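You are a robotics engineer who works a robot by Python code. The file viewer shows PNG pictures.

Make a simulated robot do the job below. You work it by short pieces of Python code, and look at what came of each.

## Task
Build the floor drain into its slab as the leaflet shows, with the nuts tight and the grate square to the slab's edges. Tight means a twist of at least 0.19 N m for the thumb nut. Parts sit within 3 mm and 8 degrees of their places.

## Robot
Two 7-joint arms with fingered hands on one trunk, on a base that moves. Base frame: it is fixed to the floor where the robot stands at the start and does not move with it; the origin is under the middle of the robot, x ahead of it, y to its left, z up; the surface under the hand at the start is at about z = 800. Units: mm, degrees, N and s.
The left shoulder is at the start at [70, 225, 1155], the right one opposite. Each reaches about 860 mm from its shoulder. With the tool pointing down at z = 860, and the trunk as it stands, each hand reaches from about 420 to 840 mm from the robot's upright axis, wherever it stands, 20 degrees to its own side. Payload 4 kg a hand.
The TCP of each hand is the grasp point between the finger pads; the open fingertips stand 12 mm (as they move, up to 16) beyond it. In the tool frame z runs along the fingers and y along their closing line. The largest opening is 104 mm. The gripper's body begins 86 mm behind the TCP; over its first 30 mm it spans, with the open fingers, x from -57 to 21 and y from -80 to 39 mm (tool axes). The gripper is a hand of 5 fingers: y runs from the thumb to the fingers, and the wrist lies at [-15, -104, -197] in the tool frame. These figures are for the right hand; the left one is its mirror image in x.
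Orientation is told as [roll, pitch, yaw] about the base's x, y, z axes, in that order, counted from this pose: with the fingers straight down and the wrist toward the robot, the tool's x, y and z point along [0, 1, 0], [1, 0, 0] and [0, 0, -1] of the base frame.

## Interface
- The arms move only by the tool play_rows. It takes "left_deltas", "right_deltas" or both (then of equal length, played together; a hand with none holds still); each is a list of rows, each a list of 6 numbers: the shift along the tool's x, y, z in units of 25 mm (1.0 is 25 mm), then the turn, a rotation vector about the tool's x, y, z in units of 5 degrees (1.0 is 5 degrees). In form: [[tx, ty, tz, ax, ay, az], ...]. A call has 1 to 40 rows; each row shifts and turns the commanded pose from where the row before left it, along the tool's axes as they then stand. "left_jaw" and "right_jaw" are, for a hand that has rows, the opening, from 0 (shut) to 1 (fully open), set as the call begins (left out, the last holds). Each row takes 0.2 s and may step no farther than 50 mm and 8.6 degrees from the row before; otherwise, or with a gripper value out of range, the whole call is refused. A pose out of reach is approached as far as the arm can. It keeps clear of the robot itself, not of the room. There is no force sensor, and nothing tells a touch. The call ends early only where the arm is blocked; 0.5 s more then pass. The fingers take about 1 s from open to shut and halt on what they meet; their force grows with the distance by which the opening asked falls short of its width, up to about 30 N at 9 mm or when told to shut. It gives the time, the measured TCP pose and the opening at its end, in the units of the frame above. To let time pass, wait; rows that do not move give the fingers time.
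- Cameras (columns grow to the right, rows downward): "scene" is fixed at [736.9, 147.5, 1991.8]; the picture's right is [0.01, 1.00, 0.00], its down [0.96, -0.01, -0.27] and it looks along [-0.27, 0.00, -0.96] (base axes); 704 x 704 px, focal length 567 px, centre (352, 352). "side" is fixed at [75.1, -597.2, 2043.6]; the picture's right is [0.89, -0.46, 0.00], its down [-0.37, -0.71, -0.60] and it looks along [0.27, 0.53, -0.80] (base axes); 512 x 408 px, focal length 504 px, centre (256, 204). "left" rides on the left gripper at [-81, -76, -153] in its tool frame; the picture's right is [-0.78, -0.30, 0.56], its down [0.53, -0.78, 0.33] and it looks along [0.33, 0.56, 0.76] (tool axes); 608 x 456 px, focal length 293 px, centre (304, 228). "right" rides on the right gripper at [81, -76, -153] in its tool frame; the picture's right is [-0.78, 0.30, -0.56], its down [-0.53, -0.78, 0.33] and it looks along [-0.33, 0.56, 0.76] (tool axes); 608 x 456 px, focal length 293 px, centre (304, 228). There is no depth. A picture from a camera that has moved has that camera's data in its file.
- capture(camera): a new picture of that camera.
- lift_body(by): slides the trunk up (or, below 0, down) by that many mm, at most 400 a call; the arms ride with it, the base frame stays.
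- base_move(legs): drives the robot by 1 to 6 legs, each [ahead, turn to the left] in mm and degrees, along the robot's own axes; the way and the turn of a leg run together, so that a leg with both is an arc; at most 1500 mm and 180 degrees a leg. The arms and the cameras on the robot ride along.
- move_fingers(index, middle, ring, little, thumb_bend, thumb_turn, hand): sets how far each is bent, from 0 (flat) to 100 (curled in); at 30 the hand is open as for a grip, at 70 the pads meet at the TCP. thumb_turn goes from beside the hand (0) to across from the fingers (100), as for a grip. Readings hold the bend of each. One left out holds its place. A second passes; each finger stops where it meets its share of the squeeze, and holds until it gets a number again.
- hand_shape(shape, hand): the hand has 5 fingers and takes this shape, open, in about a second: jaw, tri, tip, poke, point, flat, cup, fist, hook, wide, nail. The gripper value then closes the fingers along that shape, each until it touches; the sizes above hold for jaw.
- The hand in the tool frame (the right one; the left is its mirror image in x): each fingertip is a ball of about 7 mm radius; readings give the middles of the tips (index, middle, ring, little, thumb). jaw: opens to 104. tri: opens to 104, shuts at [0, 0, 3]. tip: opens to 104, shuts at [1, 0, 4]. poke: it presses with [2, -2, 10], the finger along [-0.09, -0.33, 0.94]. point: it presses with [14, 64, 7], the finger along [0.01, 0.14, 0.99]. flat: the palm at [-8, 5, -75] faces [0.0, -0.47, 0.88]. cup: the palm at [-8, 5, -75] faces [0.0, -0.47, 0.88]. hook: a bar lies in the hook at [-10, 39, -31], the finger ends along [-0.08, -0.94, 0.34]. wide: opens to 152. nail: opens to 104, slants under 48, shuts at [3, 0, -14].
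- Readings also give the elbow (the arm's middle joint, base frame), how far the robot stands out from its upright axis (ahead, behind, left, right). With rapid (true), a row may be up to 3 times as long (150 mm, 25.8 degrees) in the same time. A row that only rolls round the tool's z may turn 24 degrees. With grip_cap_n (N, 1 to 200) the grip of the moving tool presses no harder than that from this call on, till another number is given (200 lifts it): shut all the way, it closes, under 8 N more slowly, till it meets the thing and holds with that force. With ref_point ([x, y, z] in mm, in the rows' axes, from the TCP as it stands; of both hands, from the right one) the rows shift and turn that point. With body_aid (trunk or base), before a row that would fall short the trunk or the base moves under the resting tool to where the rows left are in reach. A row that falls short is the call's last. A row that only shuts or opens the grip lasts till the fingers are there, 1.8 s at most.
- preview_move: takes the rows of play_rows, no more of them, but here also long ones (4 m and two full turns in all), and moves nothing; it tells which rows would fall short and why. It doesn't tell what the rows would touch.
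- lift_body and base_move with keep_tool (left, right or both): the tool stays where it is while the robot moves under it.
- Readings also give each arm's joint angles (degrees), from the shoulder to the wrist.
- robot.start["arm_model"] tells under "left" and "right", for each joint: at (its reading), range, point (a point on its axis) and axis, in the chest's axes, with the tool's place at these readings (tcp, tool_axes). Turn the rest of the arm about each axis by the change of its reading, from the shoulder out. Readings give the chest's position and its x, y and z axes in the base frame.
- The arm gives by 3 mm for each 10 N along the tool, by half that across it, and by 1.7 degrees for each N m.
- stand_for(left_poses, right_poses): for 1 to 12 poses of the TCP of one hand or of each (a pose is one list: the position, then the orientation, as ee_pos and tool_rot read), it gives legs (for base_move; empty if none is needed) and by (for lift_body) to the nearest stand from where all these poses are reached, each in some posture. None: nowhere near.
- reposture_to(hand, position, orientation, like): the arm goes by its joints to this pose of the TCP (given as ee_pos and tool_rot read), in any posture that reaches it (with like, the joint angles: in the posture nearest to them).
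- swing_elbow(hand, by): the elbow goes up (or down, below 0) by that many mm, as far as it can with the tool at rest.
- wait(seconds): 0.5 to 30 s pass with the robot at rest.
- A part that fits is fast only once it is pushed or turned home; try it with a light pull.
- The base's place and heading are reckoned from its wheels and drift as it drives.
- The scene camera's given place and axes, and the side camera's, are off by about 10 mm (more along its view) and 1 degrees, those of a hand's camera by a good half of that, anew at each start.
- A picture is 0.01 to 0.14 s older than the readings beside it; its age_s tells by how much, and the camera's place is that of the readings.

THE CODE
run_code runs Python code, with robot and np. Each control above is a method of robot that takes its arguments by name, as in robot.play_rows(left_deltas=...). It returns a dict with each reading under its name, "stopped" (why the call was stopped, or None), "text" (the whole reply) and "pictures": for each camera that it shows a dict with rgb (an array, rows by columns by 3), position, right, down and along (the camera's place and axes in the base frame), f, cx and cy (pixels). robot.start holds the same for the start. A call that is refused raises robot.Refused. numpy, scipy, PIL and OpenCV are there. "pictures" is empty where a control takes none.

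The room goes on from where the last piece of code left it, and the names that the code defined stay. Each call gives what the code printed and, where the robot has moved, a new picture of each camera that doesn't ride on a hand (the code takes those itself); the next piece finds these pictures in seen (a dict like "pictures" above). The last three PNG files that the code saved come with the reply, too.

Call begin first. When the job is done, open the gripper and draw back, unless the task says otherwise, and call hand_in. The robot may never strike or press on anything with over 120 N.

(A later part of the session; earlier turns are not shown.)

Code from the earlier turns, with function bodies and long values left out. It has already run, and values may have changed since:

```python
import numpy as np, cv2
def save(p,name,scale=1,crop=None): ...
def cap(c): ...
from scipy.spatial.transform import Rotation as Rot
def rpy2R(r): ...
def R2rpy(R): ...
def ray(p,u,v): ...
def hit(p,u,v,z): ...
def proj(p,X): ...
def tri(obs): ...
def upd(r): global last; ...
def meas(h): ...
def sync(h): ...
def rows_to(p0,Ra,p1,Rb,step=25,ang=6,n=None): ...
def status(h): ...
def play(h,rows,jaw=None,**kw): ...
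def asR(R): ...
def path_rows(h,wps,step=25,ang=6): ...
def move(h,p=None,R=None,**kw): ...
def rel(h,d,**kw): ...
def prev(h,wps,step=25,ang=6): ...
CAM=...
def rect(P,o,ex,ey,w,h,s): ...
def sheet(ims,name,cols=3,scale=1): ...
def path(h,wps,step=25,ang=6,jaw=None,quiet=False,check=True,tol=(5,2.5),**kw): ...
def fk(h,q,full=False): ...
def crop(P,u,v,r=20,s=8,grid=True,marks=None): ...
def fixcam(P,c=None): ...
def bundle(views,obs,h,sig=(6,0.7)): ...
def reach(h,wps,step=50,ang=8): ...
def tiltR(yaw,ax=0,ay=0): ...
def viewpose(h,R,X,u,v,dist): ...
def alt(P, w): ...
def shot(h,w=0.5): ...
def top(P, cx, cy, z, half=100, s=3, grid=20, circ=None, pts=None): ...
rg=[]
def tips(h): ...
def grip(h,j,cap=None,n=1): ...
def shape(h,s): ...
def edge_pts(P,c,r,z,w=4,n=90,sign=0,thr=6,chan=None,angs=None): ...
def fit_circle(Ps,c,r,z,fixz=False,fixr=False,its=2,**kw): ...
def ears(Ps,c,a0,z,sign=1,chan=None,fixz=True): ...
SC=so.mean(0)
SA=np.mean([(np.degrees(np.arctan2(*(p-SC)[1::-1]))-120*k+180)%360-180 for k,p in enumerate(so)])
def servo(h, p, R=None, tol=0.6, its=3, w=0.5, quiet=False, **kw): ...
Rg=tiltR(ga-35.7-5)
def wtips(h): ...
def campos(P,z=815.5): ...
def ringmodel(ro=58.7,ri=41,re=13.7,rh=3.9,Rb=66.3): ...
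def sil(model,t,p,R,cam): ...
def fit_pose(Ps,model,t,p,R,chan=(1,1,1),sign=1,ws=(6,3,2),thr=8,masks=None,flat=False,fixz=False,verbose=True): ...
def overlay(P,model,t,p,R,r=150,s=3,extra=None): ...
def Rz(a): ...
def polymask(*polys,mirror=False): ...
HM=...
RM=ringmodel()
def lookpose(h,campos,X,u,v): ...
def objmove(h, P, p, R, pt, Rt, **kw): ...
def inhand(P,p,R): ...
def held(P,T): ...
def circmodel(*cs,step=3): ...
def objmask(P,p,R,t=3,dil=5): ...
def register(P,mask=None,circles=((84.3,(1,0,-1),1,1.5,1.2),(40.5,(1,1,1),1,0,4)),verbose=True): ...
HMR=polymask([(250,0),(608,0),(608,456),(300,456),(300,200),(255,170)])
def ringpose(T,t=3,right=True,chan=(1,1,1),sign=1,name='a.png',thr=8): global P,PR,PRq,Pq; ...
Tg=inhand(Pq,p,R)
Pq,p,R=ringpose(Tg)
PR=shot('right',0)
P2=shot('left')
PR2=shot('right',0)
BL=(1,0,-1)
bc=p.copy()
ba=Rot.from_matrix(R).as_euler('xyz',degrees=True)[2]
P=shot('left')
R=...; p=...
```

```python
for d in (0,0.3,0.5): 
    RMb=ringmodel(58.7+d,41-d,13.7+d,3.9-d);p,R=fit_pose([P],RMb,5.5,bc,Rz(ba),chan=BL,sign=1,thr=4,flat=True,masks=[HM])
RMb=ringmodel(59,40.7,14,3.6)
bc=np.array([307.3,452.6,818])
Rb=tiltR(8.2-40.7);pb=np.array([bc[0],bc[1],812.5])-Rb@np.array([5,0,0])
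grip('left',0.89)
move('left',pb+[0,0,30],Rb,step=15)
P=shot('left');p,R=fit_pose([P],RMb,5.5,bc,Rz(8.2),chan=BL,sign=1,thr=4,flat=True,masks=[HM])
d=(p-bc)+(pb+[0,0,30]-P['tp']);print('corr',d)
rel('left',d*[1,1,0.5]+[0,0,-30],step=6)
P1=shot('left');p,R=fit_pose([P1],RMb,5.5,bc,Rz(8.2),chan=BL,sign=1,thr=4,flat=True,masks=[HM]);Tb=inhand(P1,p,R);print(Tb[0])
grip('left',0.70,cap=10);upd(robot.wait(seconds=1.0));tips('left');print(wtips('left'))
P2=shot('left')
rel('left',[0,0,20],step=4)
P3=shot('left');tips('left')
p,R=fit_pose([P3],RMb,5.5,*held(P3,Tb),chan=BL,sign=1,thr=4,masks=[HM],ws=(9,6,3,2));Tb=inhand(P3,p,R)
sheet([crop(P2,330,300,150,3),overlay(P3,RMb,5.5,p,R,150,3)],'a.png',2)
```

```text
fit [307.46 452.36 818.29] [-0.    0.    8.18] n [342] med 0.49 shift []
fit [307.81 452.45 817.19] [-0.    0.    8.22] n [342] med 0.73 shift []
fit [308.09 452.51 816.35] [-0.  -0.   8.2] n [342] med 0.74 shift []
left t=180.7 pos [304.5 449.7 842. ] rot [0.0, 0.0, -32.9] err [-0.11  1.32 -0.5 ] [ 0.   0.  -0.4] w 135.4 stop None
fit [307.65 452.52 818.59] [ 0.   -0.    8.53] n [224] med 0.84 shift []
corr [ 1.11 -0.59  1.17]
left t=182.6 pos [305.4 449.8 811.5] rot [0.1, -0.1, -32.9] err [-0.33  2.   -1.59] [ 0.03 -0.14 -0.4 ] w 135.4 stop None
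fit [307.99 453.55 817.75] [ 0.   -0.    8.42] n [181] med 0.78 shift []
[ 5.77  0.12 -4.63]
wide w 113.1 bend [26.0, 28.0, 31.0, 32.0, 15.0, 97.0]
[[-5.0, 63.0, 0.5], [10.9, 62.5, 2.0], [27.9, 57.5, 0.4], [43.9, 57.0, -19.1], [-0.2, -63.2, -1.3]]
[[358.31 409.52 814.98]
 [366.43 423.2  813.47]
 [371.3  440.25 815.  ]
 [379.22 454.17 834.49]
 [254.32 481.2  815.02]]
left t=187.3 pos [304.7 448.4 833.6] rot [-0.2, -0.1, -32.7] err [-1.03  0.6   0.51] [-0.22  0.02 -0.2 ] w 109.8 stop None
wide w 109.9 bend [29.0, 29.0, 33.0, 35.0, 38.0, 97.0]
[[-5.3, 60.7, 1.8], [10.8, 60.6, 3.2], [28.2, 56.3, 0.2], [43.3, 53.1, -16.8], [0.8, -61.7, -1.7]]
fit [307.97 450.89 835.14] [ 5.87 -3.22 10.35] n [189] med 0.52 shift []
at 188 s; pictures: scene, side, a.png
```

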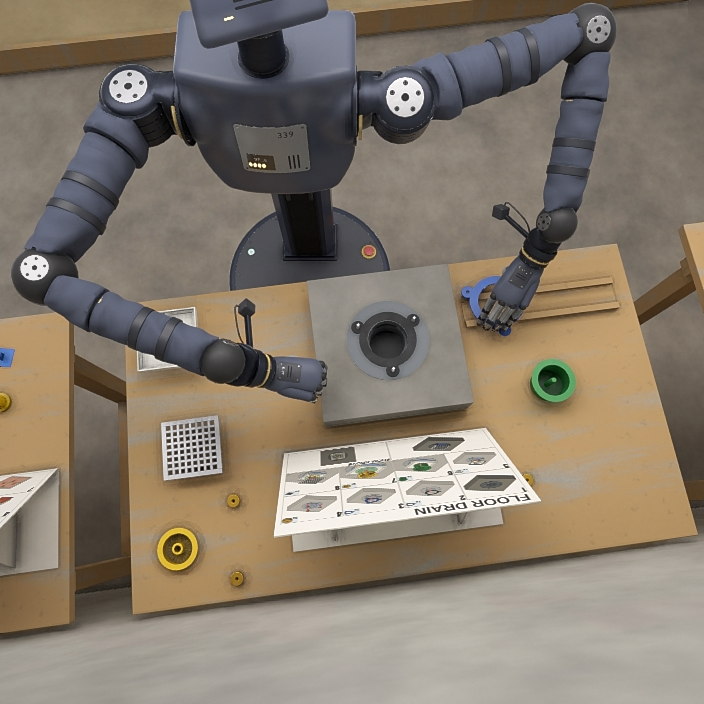

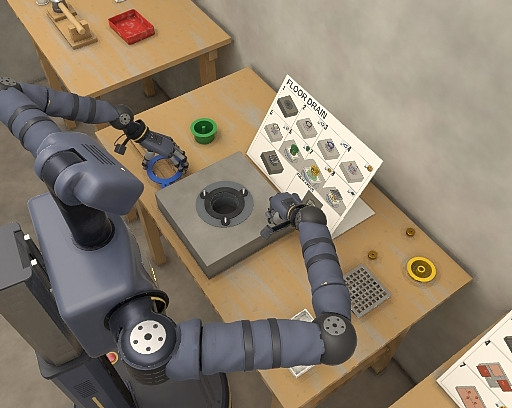

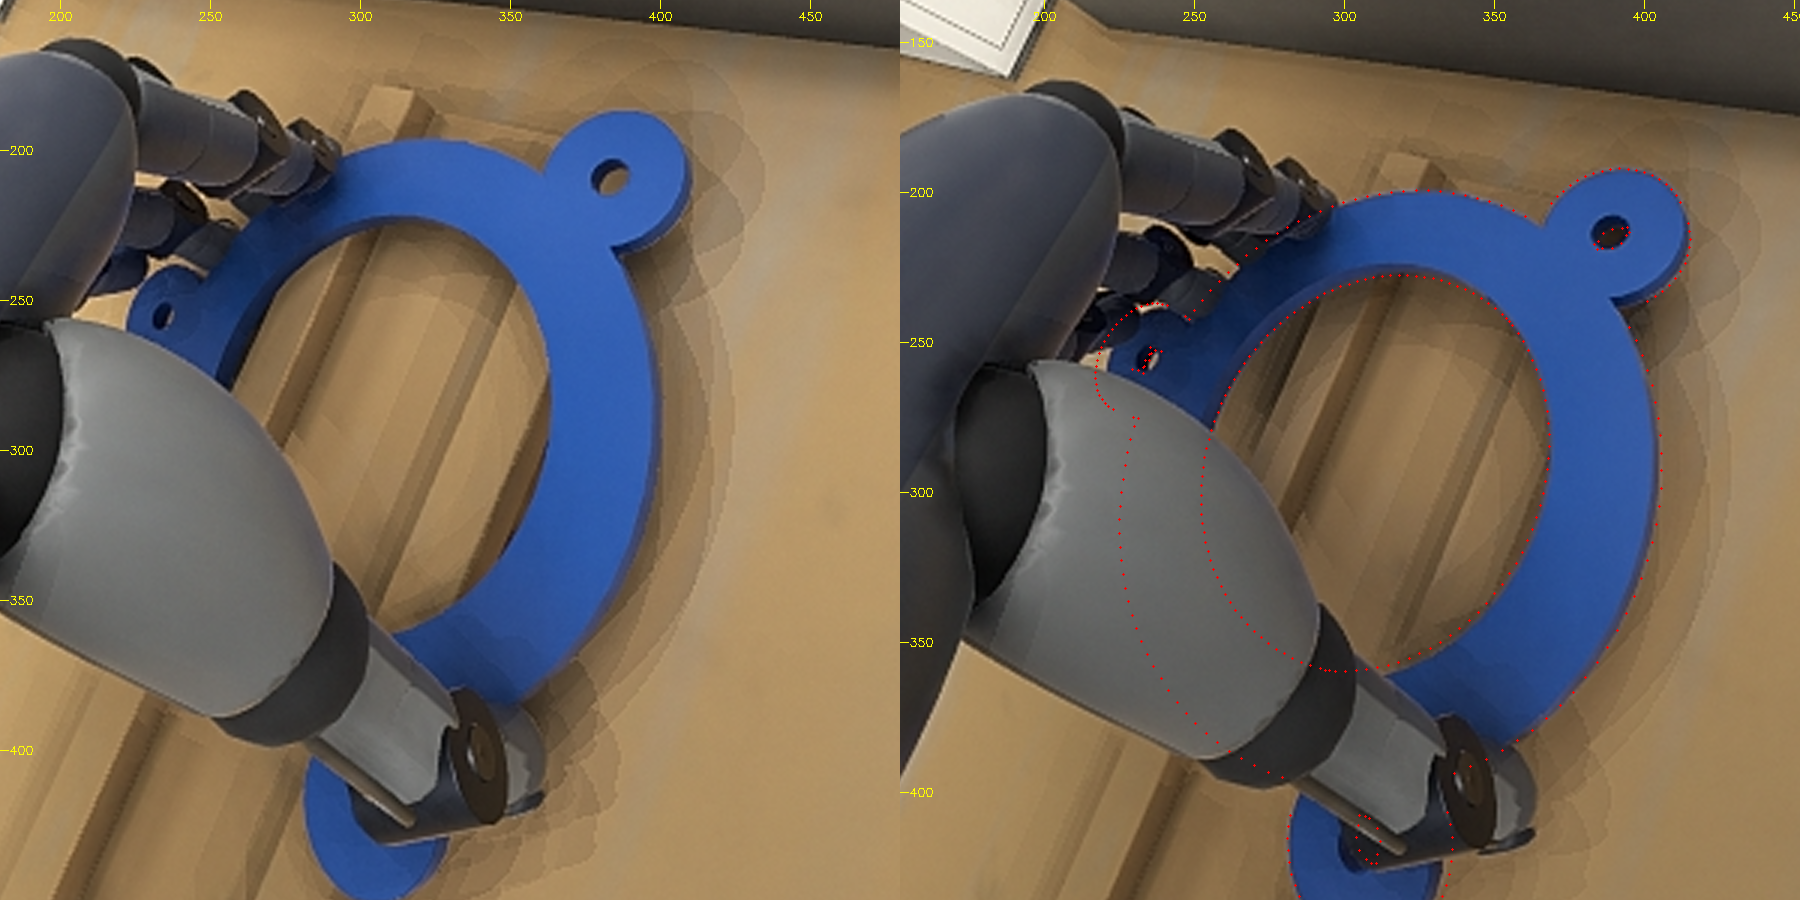

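```python
rel('left',[0,0,112],step=12)
path('left',[([395,320,948],None),([402,208,940],None)],step=15)
P=shot('left');tips('left')
for d in (-0.6,-0.4,-0.2,0,0.2):
    M_=ringmodel(58.7+d,41-d,13.7+d,3.9-d);p,R=fit_pose([P],M_,5.5,*held(P,Tb),chan=BL,sign=1,thr=3,masks=[HM],ws=(9,6,3,2))
RMb=ringmodel(58.4,41.3,13.4,4.2);p,R=fit_pose([P],RMb,5.5,*held(P,Tb),chan=BL,sign=1,thr=3,masks=[HM],ws=(9,6,3,2))
Tb=inhand(P,p,R)
objmove('left',P,p,R,[SC[0],SC[1],915],Rz(SA),step=6,ang=2)
RM0=RM;RM=RMb
Pq,p,R=ringpose(Tb,5.5,chan=BL,thr=3);Tb=inhand(Pq,p,R);print(Tb[0])
```

```text
left t=190.2 pos [304.8 448.5 945.4] rot [-0.2, -0.1, -32.7] err [-0.93  0.7   0.31] [-0.22  0.02 -0.2 ] w 109.9 stop None
left t=194.4 pos [400.6 207.  940.3] rot [-0.2, -0.1, -32.7] err [-1.4 -1.   0.3] [-0.22  0.02 -0.2 ] w 110.7 stop None
wide w 110.7 bend [28.0, 28.0, 33.0, 35.0, 38.0, 97.0]
[[-5.1, 60.8, 1.5], [10.6, 62.0, 2.9], [27.4, 56.4, -0.5], [43.3, 53.1, -16.8], [-0.3, -61.7, -1.2]]
fit [402.73 211.1  942.22] [ 5.07 -1.51  9.49] n [187] med 0.36 shift []
fit [402.88 211.08 942.03] [ 5.18 -1.94  9.53] n [187] med 0.25 shift []
fit [403.01 211.1  941.82] [ 5.26 -2.46  9.61] n [187] med 0.24 shift []
fit [403.21 211.05 941.58] [ 5.61 -3.04  9.79] n [187] med 0.25 shift []
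fit [403.43 210.87 941.35] [ 6.19 -3.57 10.01] n [188] med 0.5 shift []
fit [402.94 211.09 941.93] [ 5.21 -2.23  9.57] n [187] med 0.23 shift []
left t=196.3 pos [404.  211.  914.2] rot [-5.2, -2.2, -34.3] err [1.   2.42 0.76] [-0.07 -0.39  0.08] w 110.7 stop None
reg [-1.92 -0.75 -2.35] [77, 61] 0.44
left only [404.69 212.54 913.43] [ 0.12 -0.16  7.98]
reg [ 0.4   1.44 -2.22] [93, 49] 0.78
fit [404.67 212.51 913.53] [ 0.38 -0.29  8.11] n [187, 178] med 0.15 shift [-0.42  0.08  0.8 ]
holes - studs [[0.5, 1.22, 17.59], [0.2, 0.58, 16.29], [1.05, 0.59, 15.69]]
[ 3.94  0.3  -1.59]
at 197 s; pictures: scene, side, a.png
```

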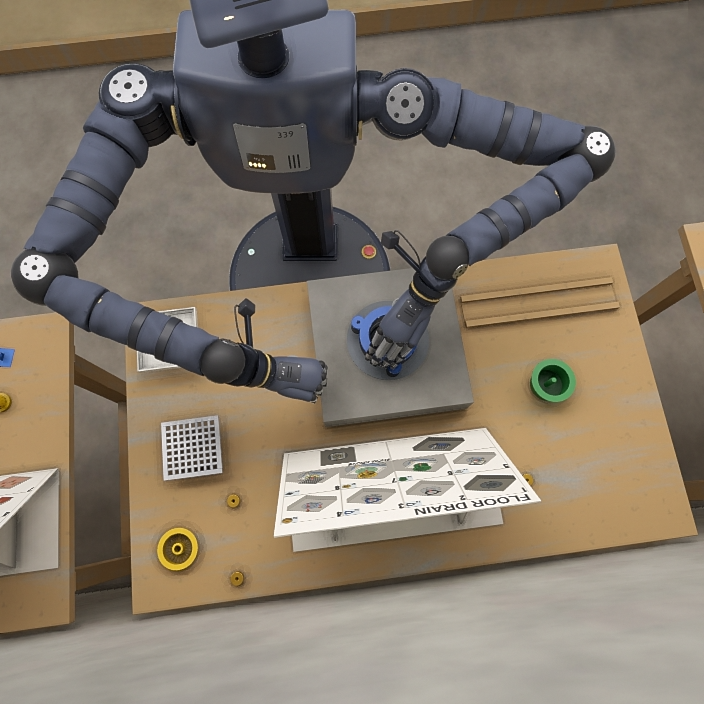

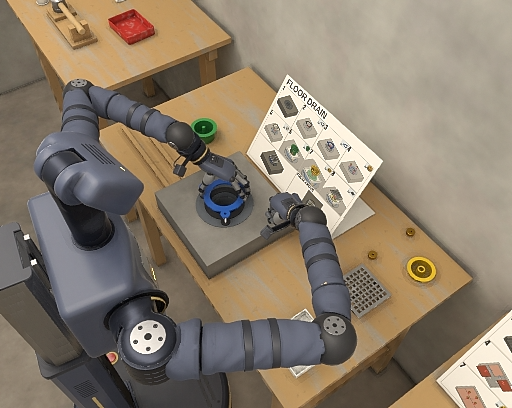

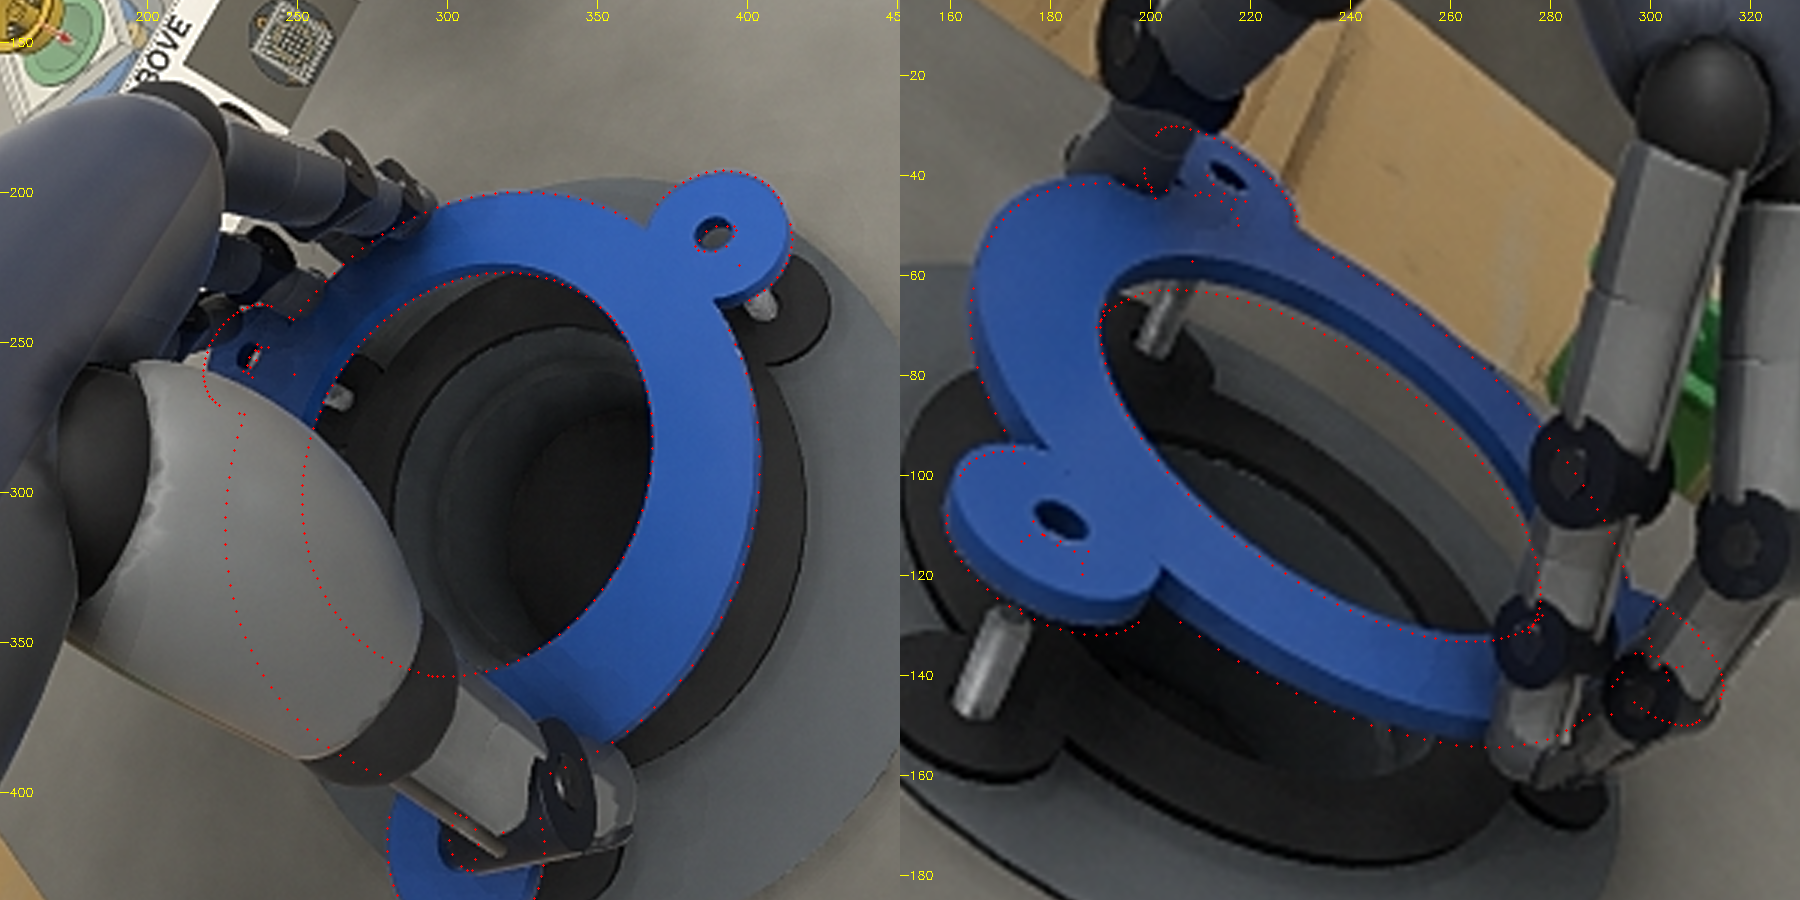

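```python
_reg=register
def register(P,mask=None,verbose=True): return _reg(P,mask,circles=((84.3,(1,0,-1),1,1.5,1.2),),verbose=verbose)
Pq,p,R=ringpose(Tb,5.5,chan=BL,thr=3);Tb=inhand(Pq,p,R)
objmove('left',Pq,p,R,[SC[0],SC[1],905],Rz(SA),step=4,ang=2)
Pq,p,R=ringpose(Tb,5.5,chan=BL,thr=3);Tb=inhand(Pq,p,R)
```

```text
reg [-1.81 -1.07  0.72] [74] 0.14
left only [404.73 212.41 916.83] [-0.87  0.43  7.97]
reg [ 0.92  0.15 -0.21] [111] 0.23
fit [404.76 212.33 916.84] [-0.48  0.32  8.12] n [187, 175] med 0.24 shift [-0.34 -0.12 -0.29]
holes - studs [[0.59, 1.06, 20.2], [0.28, 0.39, 19.1], [1.15, 0.41, 20.22]]
left t=198.2 pos [402.5 209.  902.3] rot [-4.8, -1.9, -34.7] err [0.19 1.01 0.74] [-0.09 -0.12  0.11] w 111.6 stop None
reg [-0.7  -0.98  0.65] [85] 0.24
left only [403.95 211.49 904.76] [-0.5   0.51  7.49]
reg [ 1.03 -0.1   0.18] [93] 0.24
fit [403.95 211.38 904.81] [-0.07  0.39  7.64] n [187, 192] med 0.24 shift [-0.15 -0.22  0.04]
holes - studs [[-0.14, -0.44, 8.08], [-0.08, -0.21, 7.53], [-0.17, -0.33, 7.82]]
at 199 s; pictures: scene, side, a.png
```

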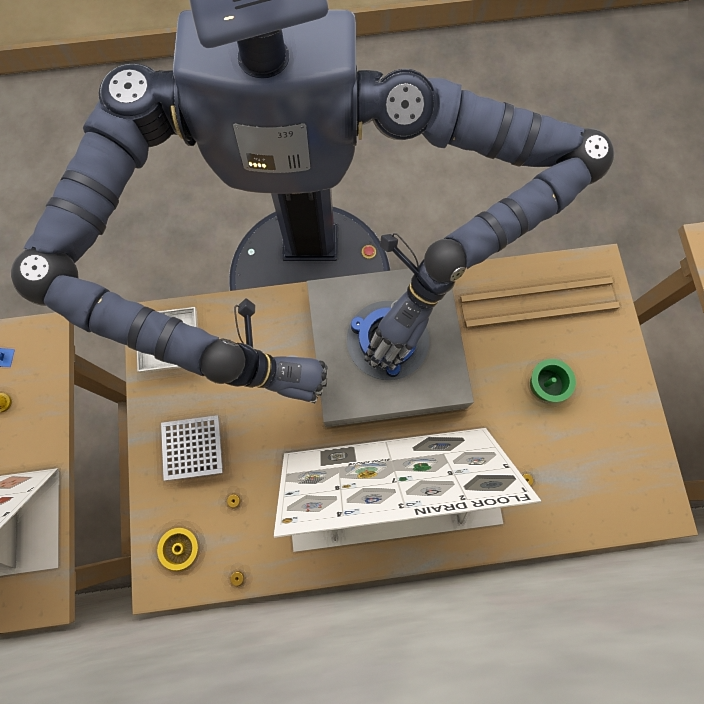

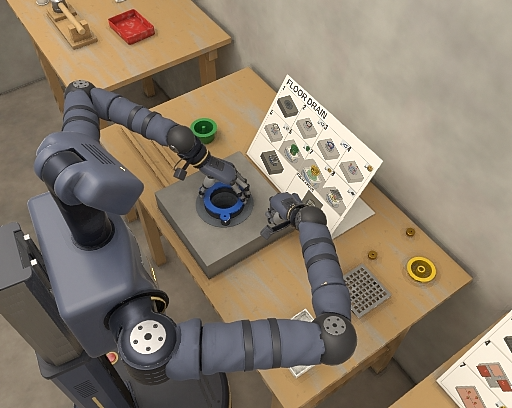

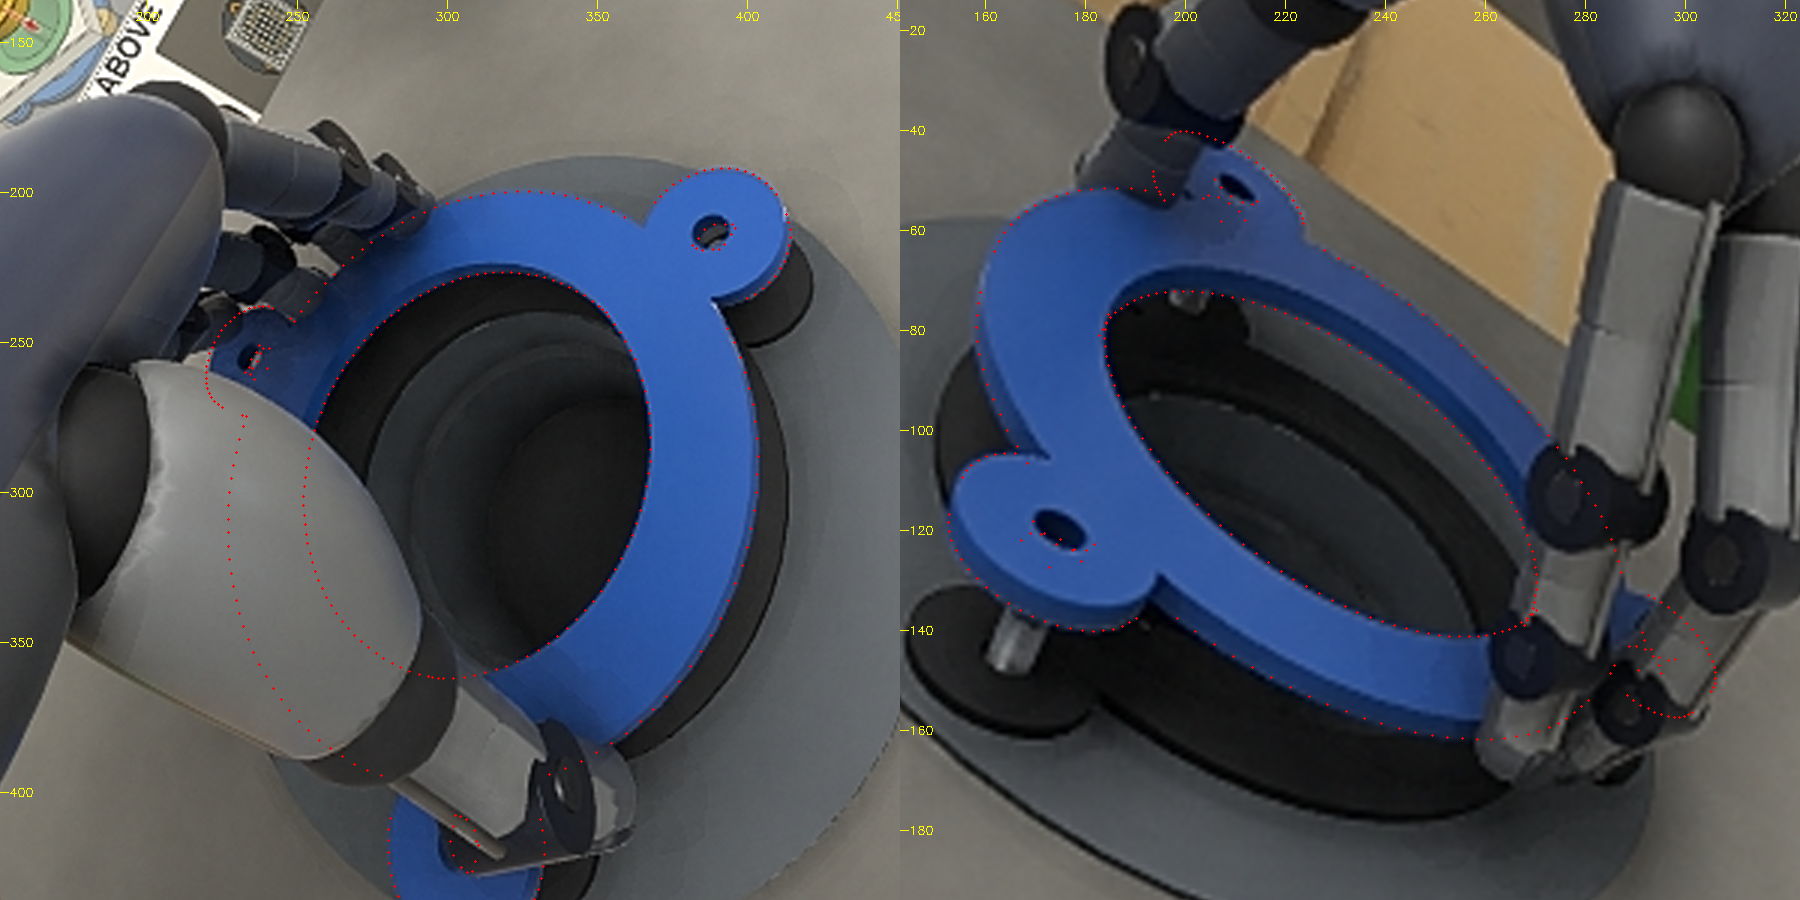

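```python
rel('left',[0.2,0.3,0],step=1)
rel('left',[0,0,-11],step=1.5)
Pq,p,R=ringpose(Tb,5.5,chan=BL,thr=3);print(inhand(Pq,p,R)[0],Tb[0]);print(wtips('left'))
```

```text
left t=199.1 pos [402.6 208.9 902.5] rot [-4.8, -1.9, -34.7] err [0.09 0.61 0.94] [-0.09 -0.12  0.11] w 111.6 stop None
left t=201.2 pos [401.9 208.1 891.6] rot [-4.8, -1.9, -34.7] err [-0.61 -0.19  1.04] [-0.09 -0.12  0.11] w 111.6 stop None
reg [-0.95 -0.47  0.56] [89] 0.21
left only [403.77 211.63 893.05] [-0.96  1.45  7.32]
reg [ 1.06 -0.11  0.16] [96] 0.23
fit [403.78 211.55 893.06] [-0.59  1.39  7.47] n [187, 203] med 0.21 shift [-0.   -0.26 -0.03]
holes - studs [[-0.3, -0.48, -4.81], [-0.1, 0.07, -4.17], [-0.5, -0.08, -2.83]]
[ 3.76 -0.04 -1.74] [ 4.13  0.14 -1.7 ]
[[448.12 170.02 891.6 ]
 [458.63 180.67 889.14]
 [463.42 199.06 889.93]
 [470.84 214.77 906.27]
 [351.36 243.07 890.57]]
at 202 s; pictures: scene, side, a.png
```

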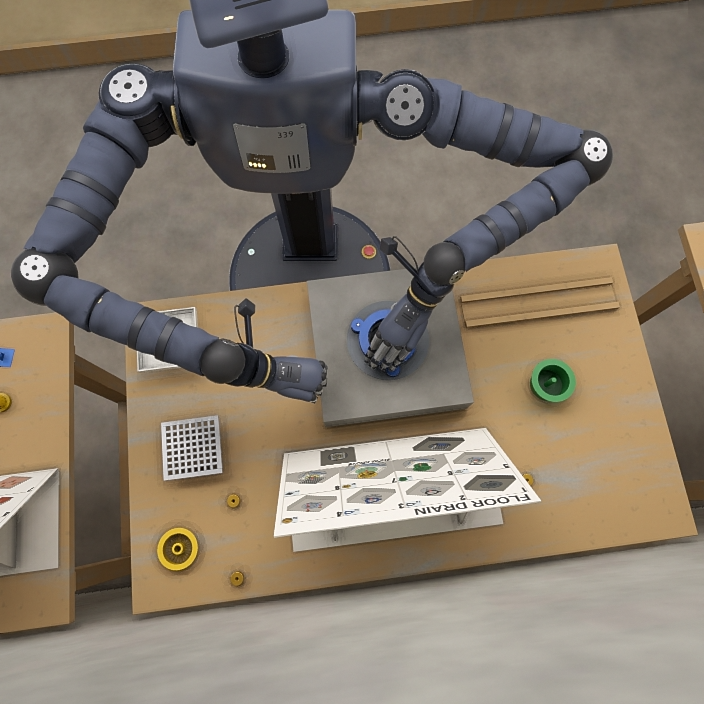

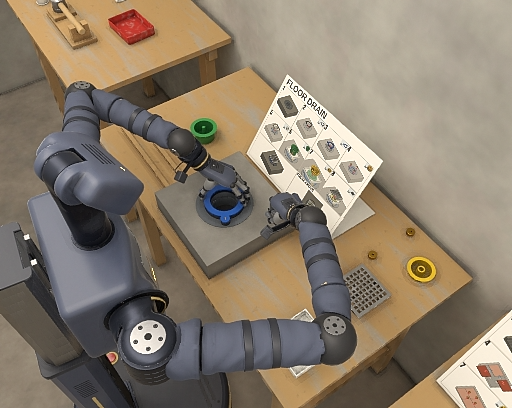

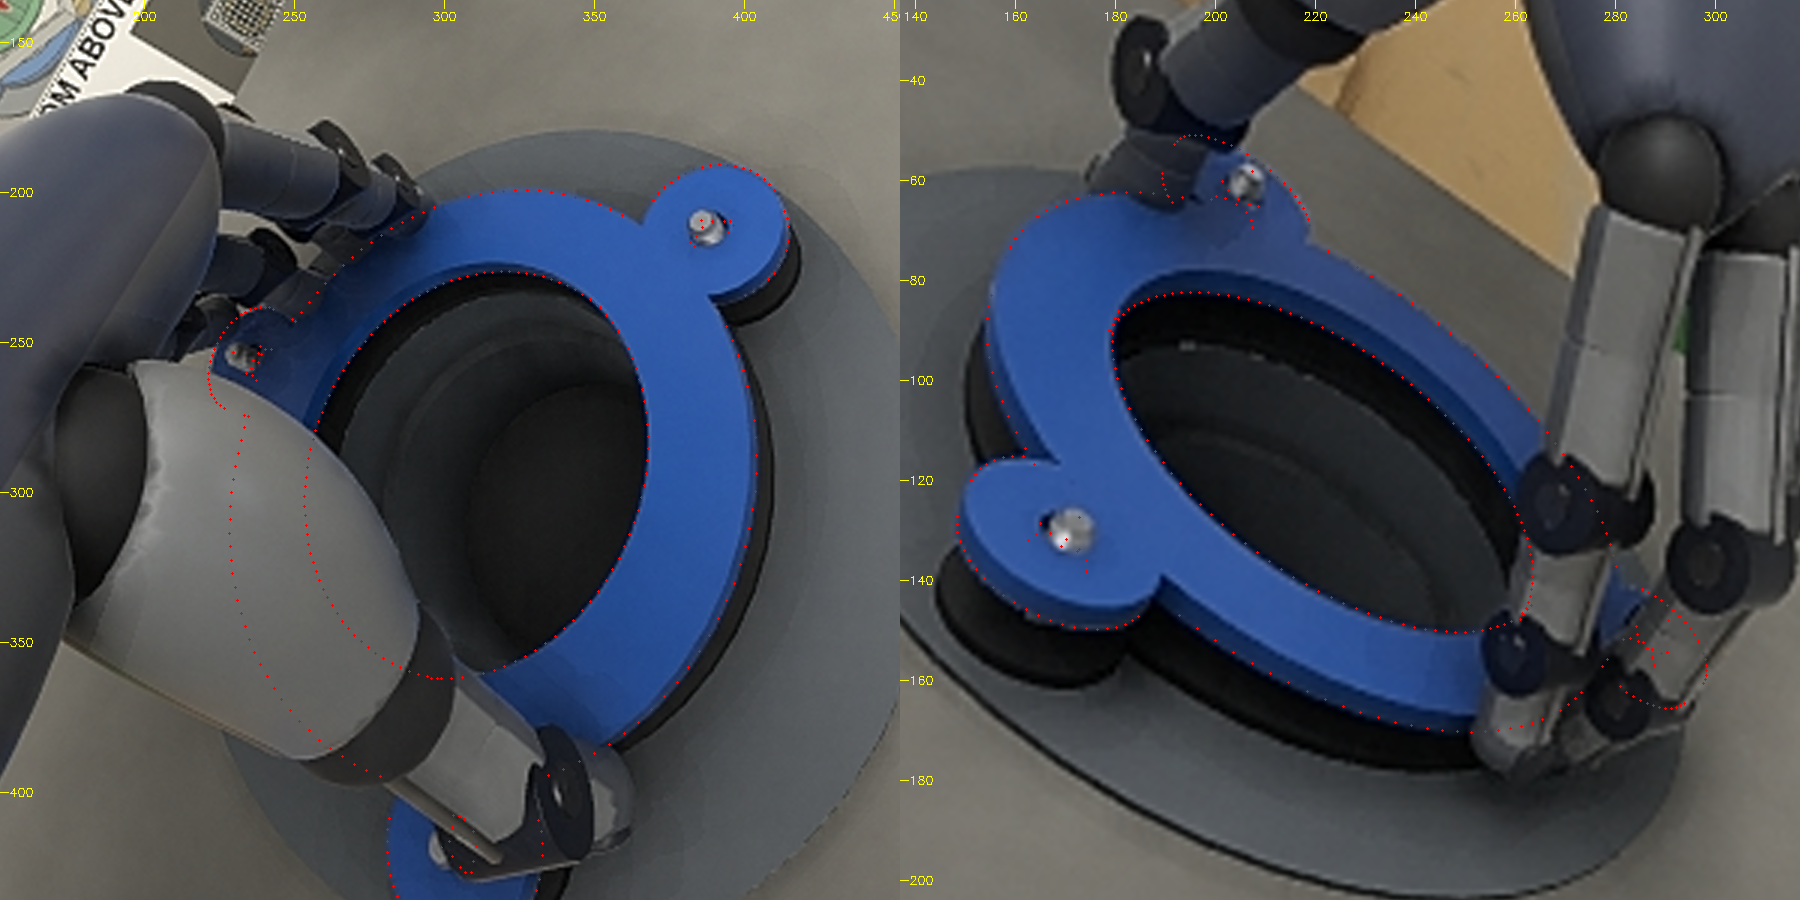

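```python
rel('left',[0.2,0.1,-4.5],step=1.5)
grip('left',0.88,n=3);upd(robot.wait(seconds=0.7))
rel('left',[0,0,60],step=10)
P2=shot('left');PR2=shot('right',0)
Pq=register(P2,HM);PRq=register(PR2,HMR)
p,R=fit_pose([Pq,PRq],RM,5.5,[SC[0],SC[1],884.5],Rz(SA),masks=[HM,None],chan=BL,thr=3)
sheet([overlay(Pq,RM,5.5,p,R,112,4),crop(PR2,225,125,90,5)],'a.png',2)
```

```text
left t=202.6 pos [402.9 209.4 886.9] rot [-4.9, -1.9, -34.6] err [0.19 1.01 0.84] [-0.17 -0.06  0.2 ] w 112.4 stop None
left t=206.6 pos [401.4 209.5 947.8] rot [-4.8, -2.0, -34.7] err [-1.31  1.11  1.74] [-0.15 -0.2   0.11] w 132.4 stop None
reg [-0.99 -0.29  0.87] [122] 0.21
reg [ 0.96  0.16 -0.16] [128] 0.18
fit [403.76 212.11 884.67] [0.17 0.11 7.57] n [274, 316] med 0.23 shift [-0.24  0.16 -0.41]
at 207 s; pictures: scene, side, a.png
```

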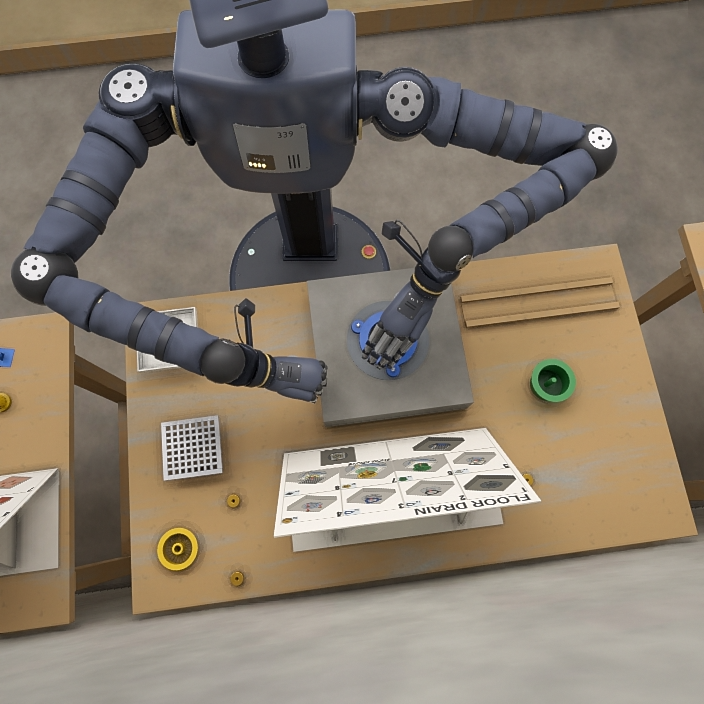

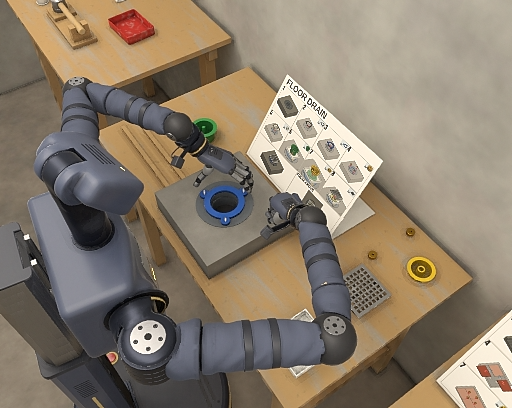

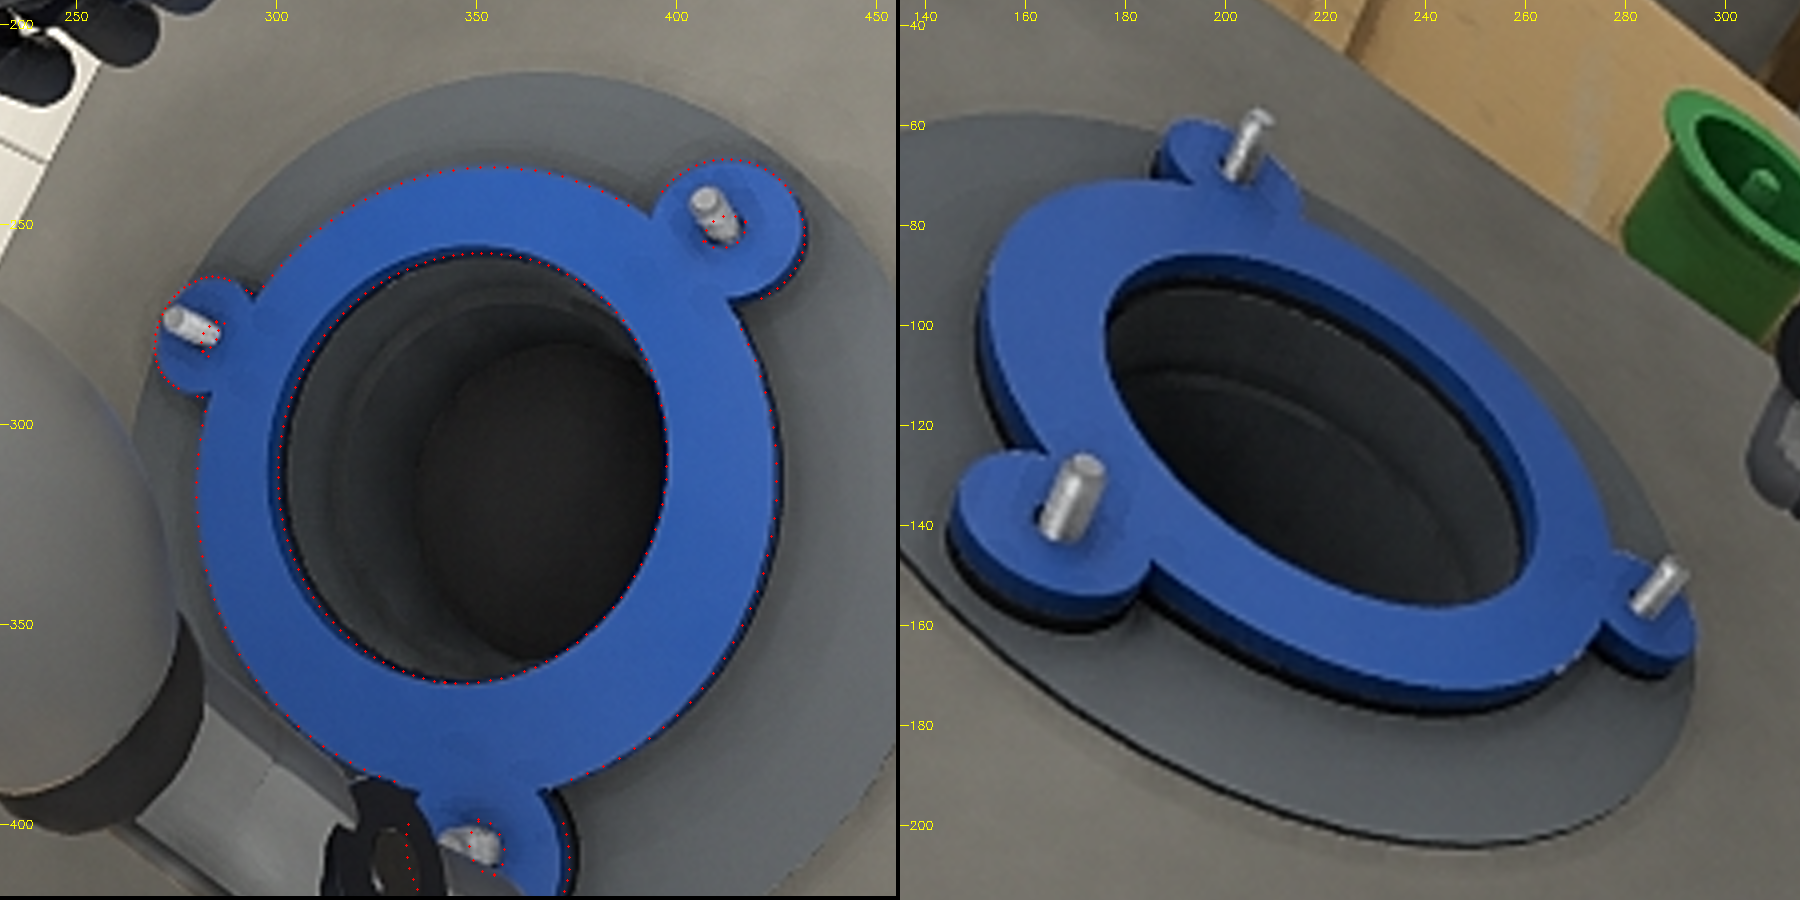

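```python
RM=RM0
shape('left','tri');grip('left',0.4)
move('left',[480,420,1000],tiltR(-35))
nv=[]
N3=np.array([685,495,806.])
for R_,u,v,d in [(tiltR(-20),380,200,290),(tiltR(-60),400,220,250)]:
    p=viewpose('left',R_,N3,u,v,d);print(p,p+R_@CAM['left'][0],reach('left',[(p,R_)])[0])
p=np.array([590,520,930]);move('left',p,tiltR(-10));nv.append(shot('left'))
p=np.array([640,580,900]);move('left',p,tiltR(-45));nv.append(shot('left'))
sheet(nv,'a.png',2,1.4)
sheet([top(P,685,495,810,40,8) for P in nv],'b.png',2)
```

```text
left t=212.0 pos [ 480.5  420.8 1000.8] rot [-0.3, 0.0, -35.0] err [0.5 0.8 0.8] [-0.25  0.17 -0.  ] w 42.0 stop None
[631.31 576.38 897.48] [ 532.19  526.26 1050.48] True
[722.89 560.39 875.12] [ 614.74  585.71 1028.12] False
left t=213.9 pos [587.6 520.5 931.1] rot [0.1, -0.1, -10.3] err [-2.4  0.5  1.1] [ 0.08 -0.12 -0.3 ] w 42.0 stop None
Traceback (most recent call last):
  File "code40", line 10, in <module>
    p=np.array([640,580,900]);move('left',p,tiltR(-45));nv.append(shot('left'))
                              ~~~~^^^^^^^^^^^^^^^^^^^^^
  File "code3", line 50, in move
    def move(h,p=None,R=None,**kw): return path(h,[(p,R)],**kw)
                                           ~~~~^^^^^^^^^^^^^^^^
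  File "code7", line 9, in path
    if 'every row is in reach' not in t: raise RuntimeError('preview: '+t)
                                         ^^^^^^^^^^^^^^^^^^^^^^^^^^^^^^^^^
RuntimeError: preview: left hand would fall short: row 5, 6 (row 5: the arm is stretched; short by 6.0 mm and 2.0 degrees; no clear posture reaches the last pose from here; it does with the base 200.0 mm ahead and 0.0 to the left; it does with the tool turned by [21.0, -21.0, 0.0] degrees about the base axes; with body_aid the robot looks for a place from which the rows are in reach)
left fingertips at the last pose, as now bent (base frame): [[654.0, 555.0, 897.0], [666.0, 567.0, 897.0], [653.0, 603.0, 956.0], [660.0, 611.0, 963.0], [620.0, 601.0, 898.0]]
at 214 s; pictures: scene, side
```

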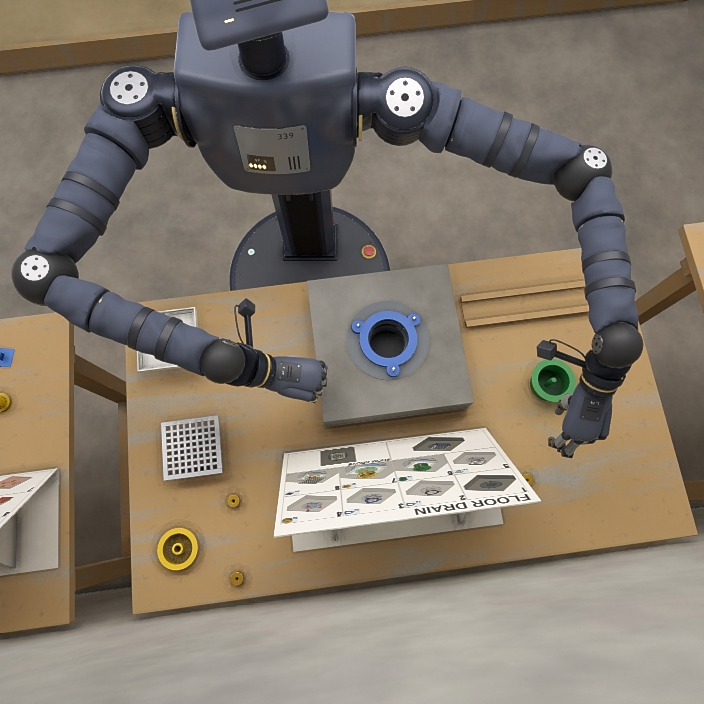

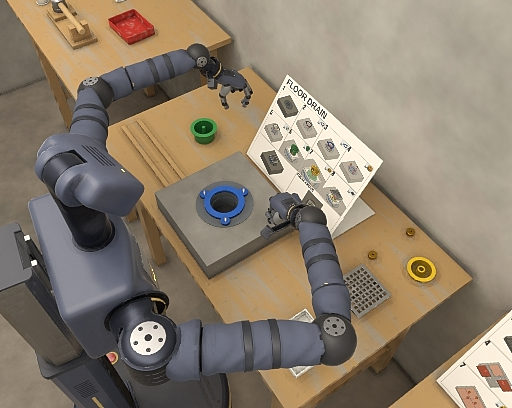

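```python
move('left',[620,540,880],tiltR(-5));nv.append(shot('left'))
sheet([top(P,685,490,810,40,7,grid=10) for P in nv+[rg[1]]]+[crop(P,*proj(P,[688,487,808]),28,10) for P in nv],'a.png',3)
for y in (-30,-20,-10,0,10): print(y,reach('left',[([688,487,850],tiltR(y)),([688,487,808],None)]))
print(tri([(nv[0],*proj(nv[0],[573,427,805])),(nv[1],*proj(nv[1],[573,427,805]))]))
save(nv[1],'b.png',2)
```

```text
left t=215.6 pos [620.4 539.2 880.8] rot [-0.2, 0.1, -5.5] err [ 0.4 -0.8  0.8] [-0.19  0.12 -0.5 ] w 42.0 stop None
-30 (False, 'left hand would fall short: row 5 (row 5: the arm is stretched; short by 18.0 mm and 0.0 degrees; the last pose is in reach with the trunk moved by -50.0 mm; with body_aid the robot looks for a place from which the rows are in reach)\nleft fingertips at the last pose, as now bent (base frame): [[708.0, 467.0, 805.0], [717.0, 481.0, 805.0], [695.0, 512.0, 864.0], [699.0, 522.0, 871.0], [663.0, 502.0, 806.0]]')
-20 (True, 'every row is in reach\nleft fingertips at the last pose, as now bent (base frame): [[711.0, 470.0, 805.0], [718.0, 486.0, 805.0], [690.0, 513.0, 864.0], [693.0, 524.0, 871.0], [661.0, 497.0, 806.0]]')
-10 (True, 'every row is in reach\nleft fingertips at the last pose, as now bent (base frame): [[713.0, 475.0, 805.0], [717.0, 491.0, 805.0], [686.0, 513.0, 864.0], [687.0, 524.0, 871.0], [660.0, 492.0, 806.0]]')
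0 (True, 'every row is in reach\nleft fingertips at the last pose, as now bent (base frame): [[715.0, 479.0, 805.0], [716.0, 496.0, 805.0], [681.0, 512.0, 864.0], [680.0, 523.0, 871.0], [659.0, 487.0, 806.0]]')
10 (True, 'every row is in reach\nleft fingertips at the last pose, as now bent (base frame): [[716.0, 484.0, 805.0], [714.0, 501.0, 805.0], [677.0, 511.0, 864.0], [674.0, 521.0, 871.0], [660.0, 482.0, 806.0]]')
(array([573., 427., 805.]), [array([-0., -0.]), array([0., 0.])])
at 216 s; pictures: scene, side, a.png, b.png
```

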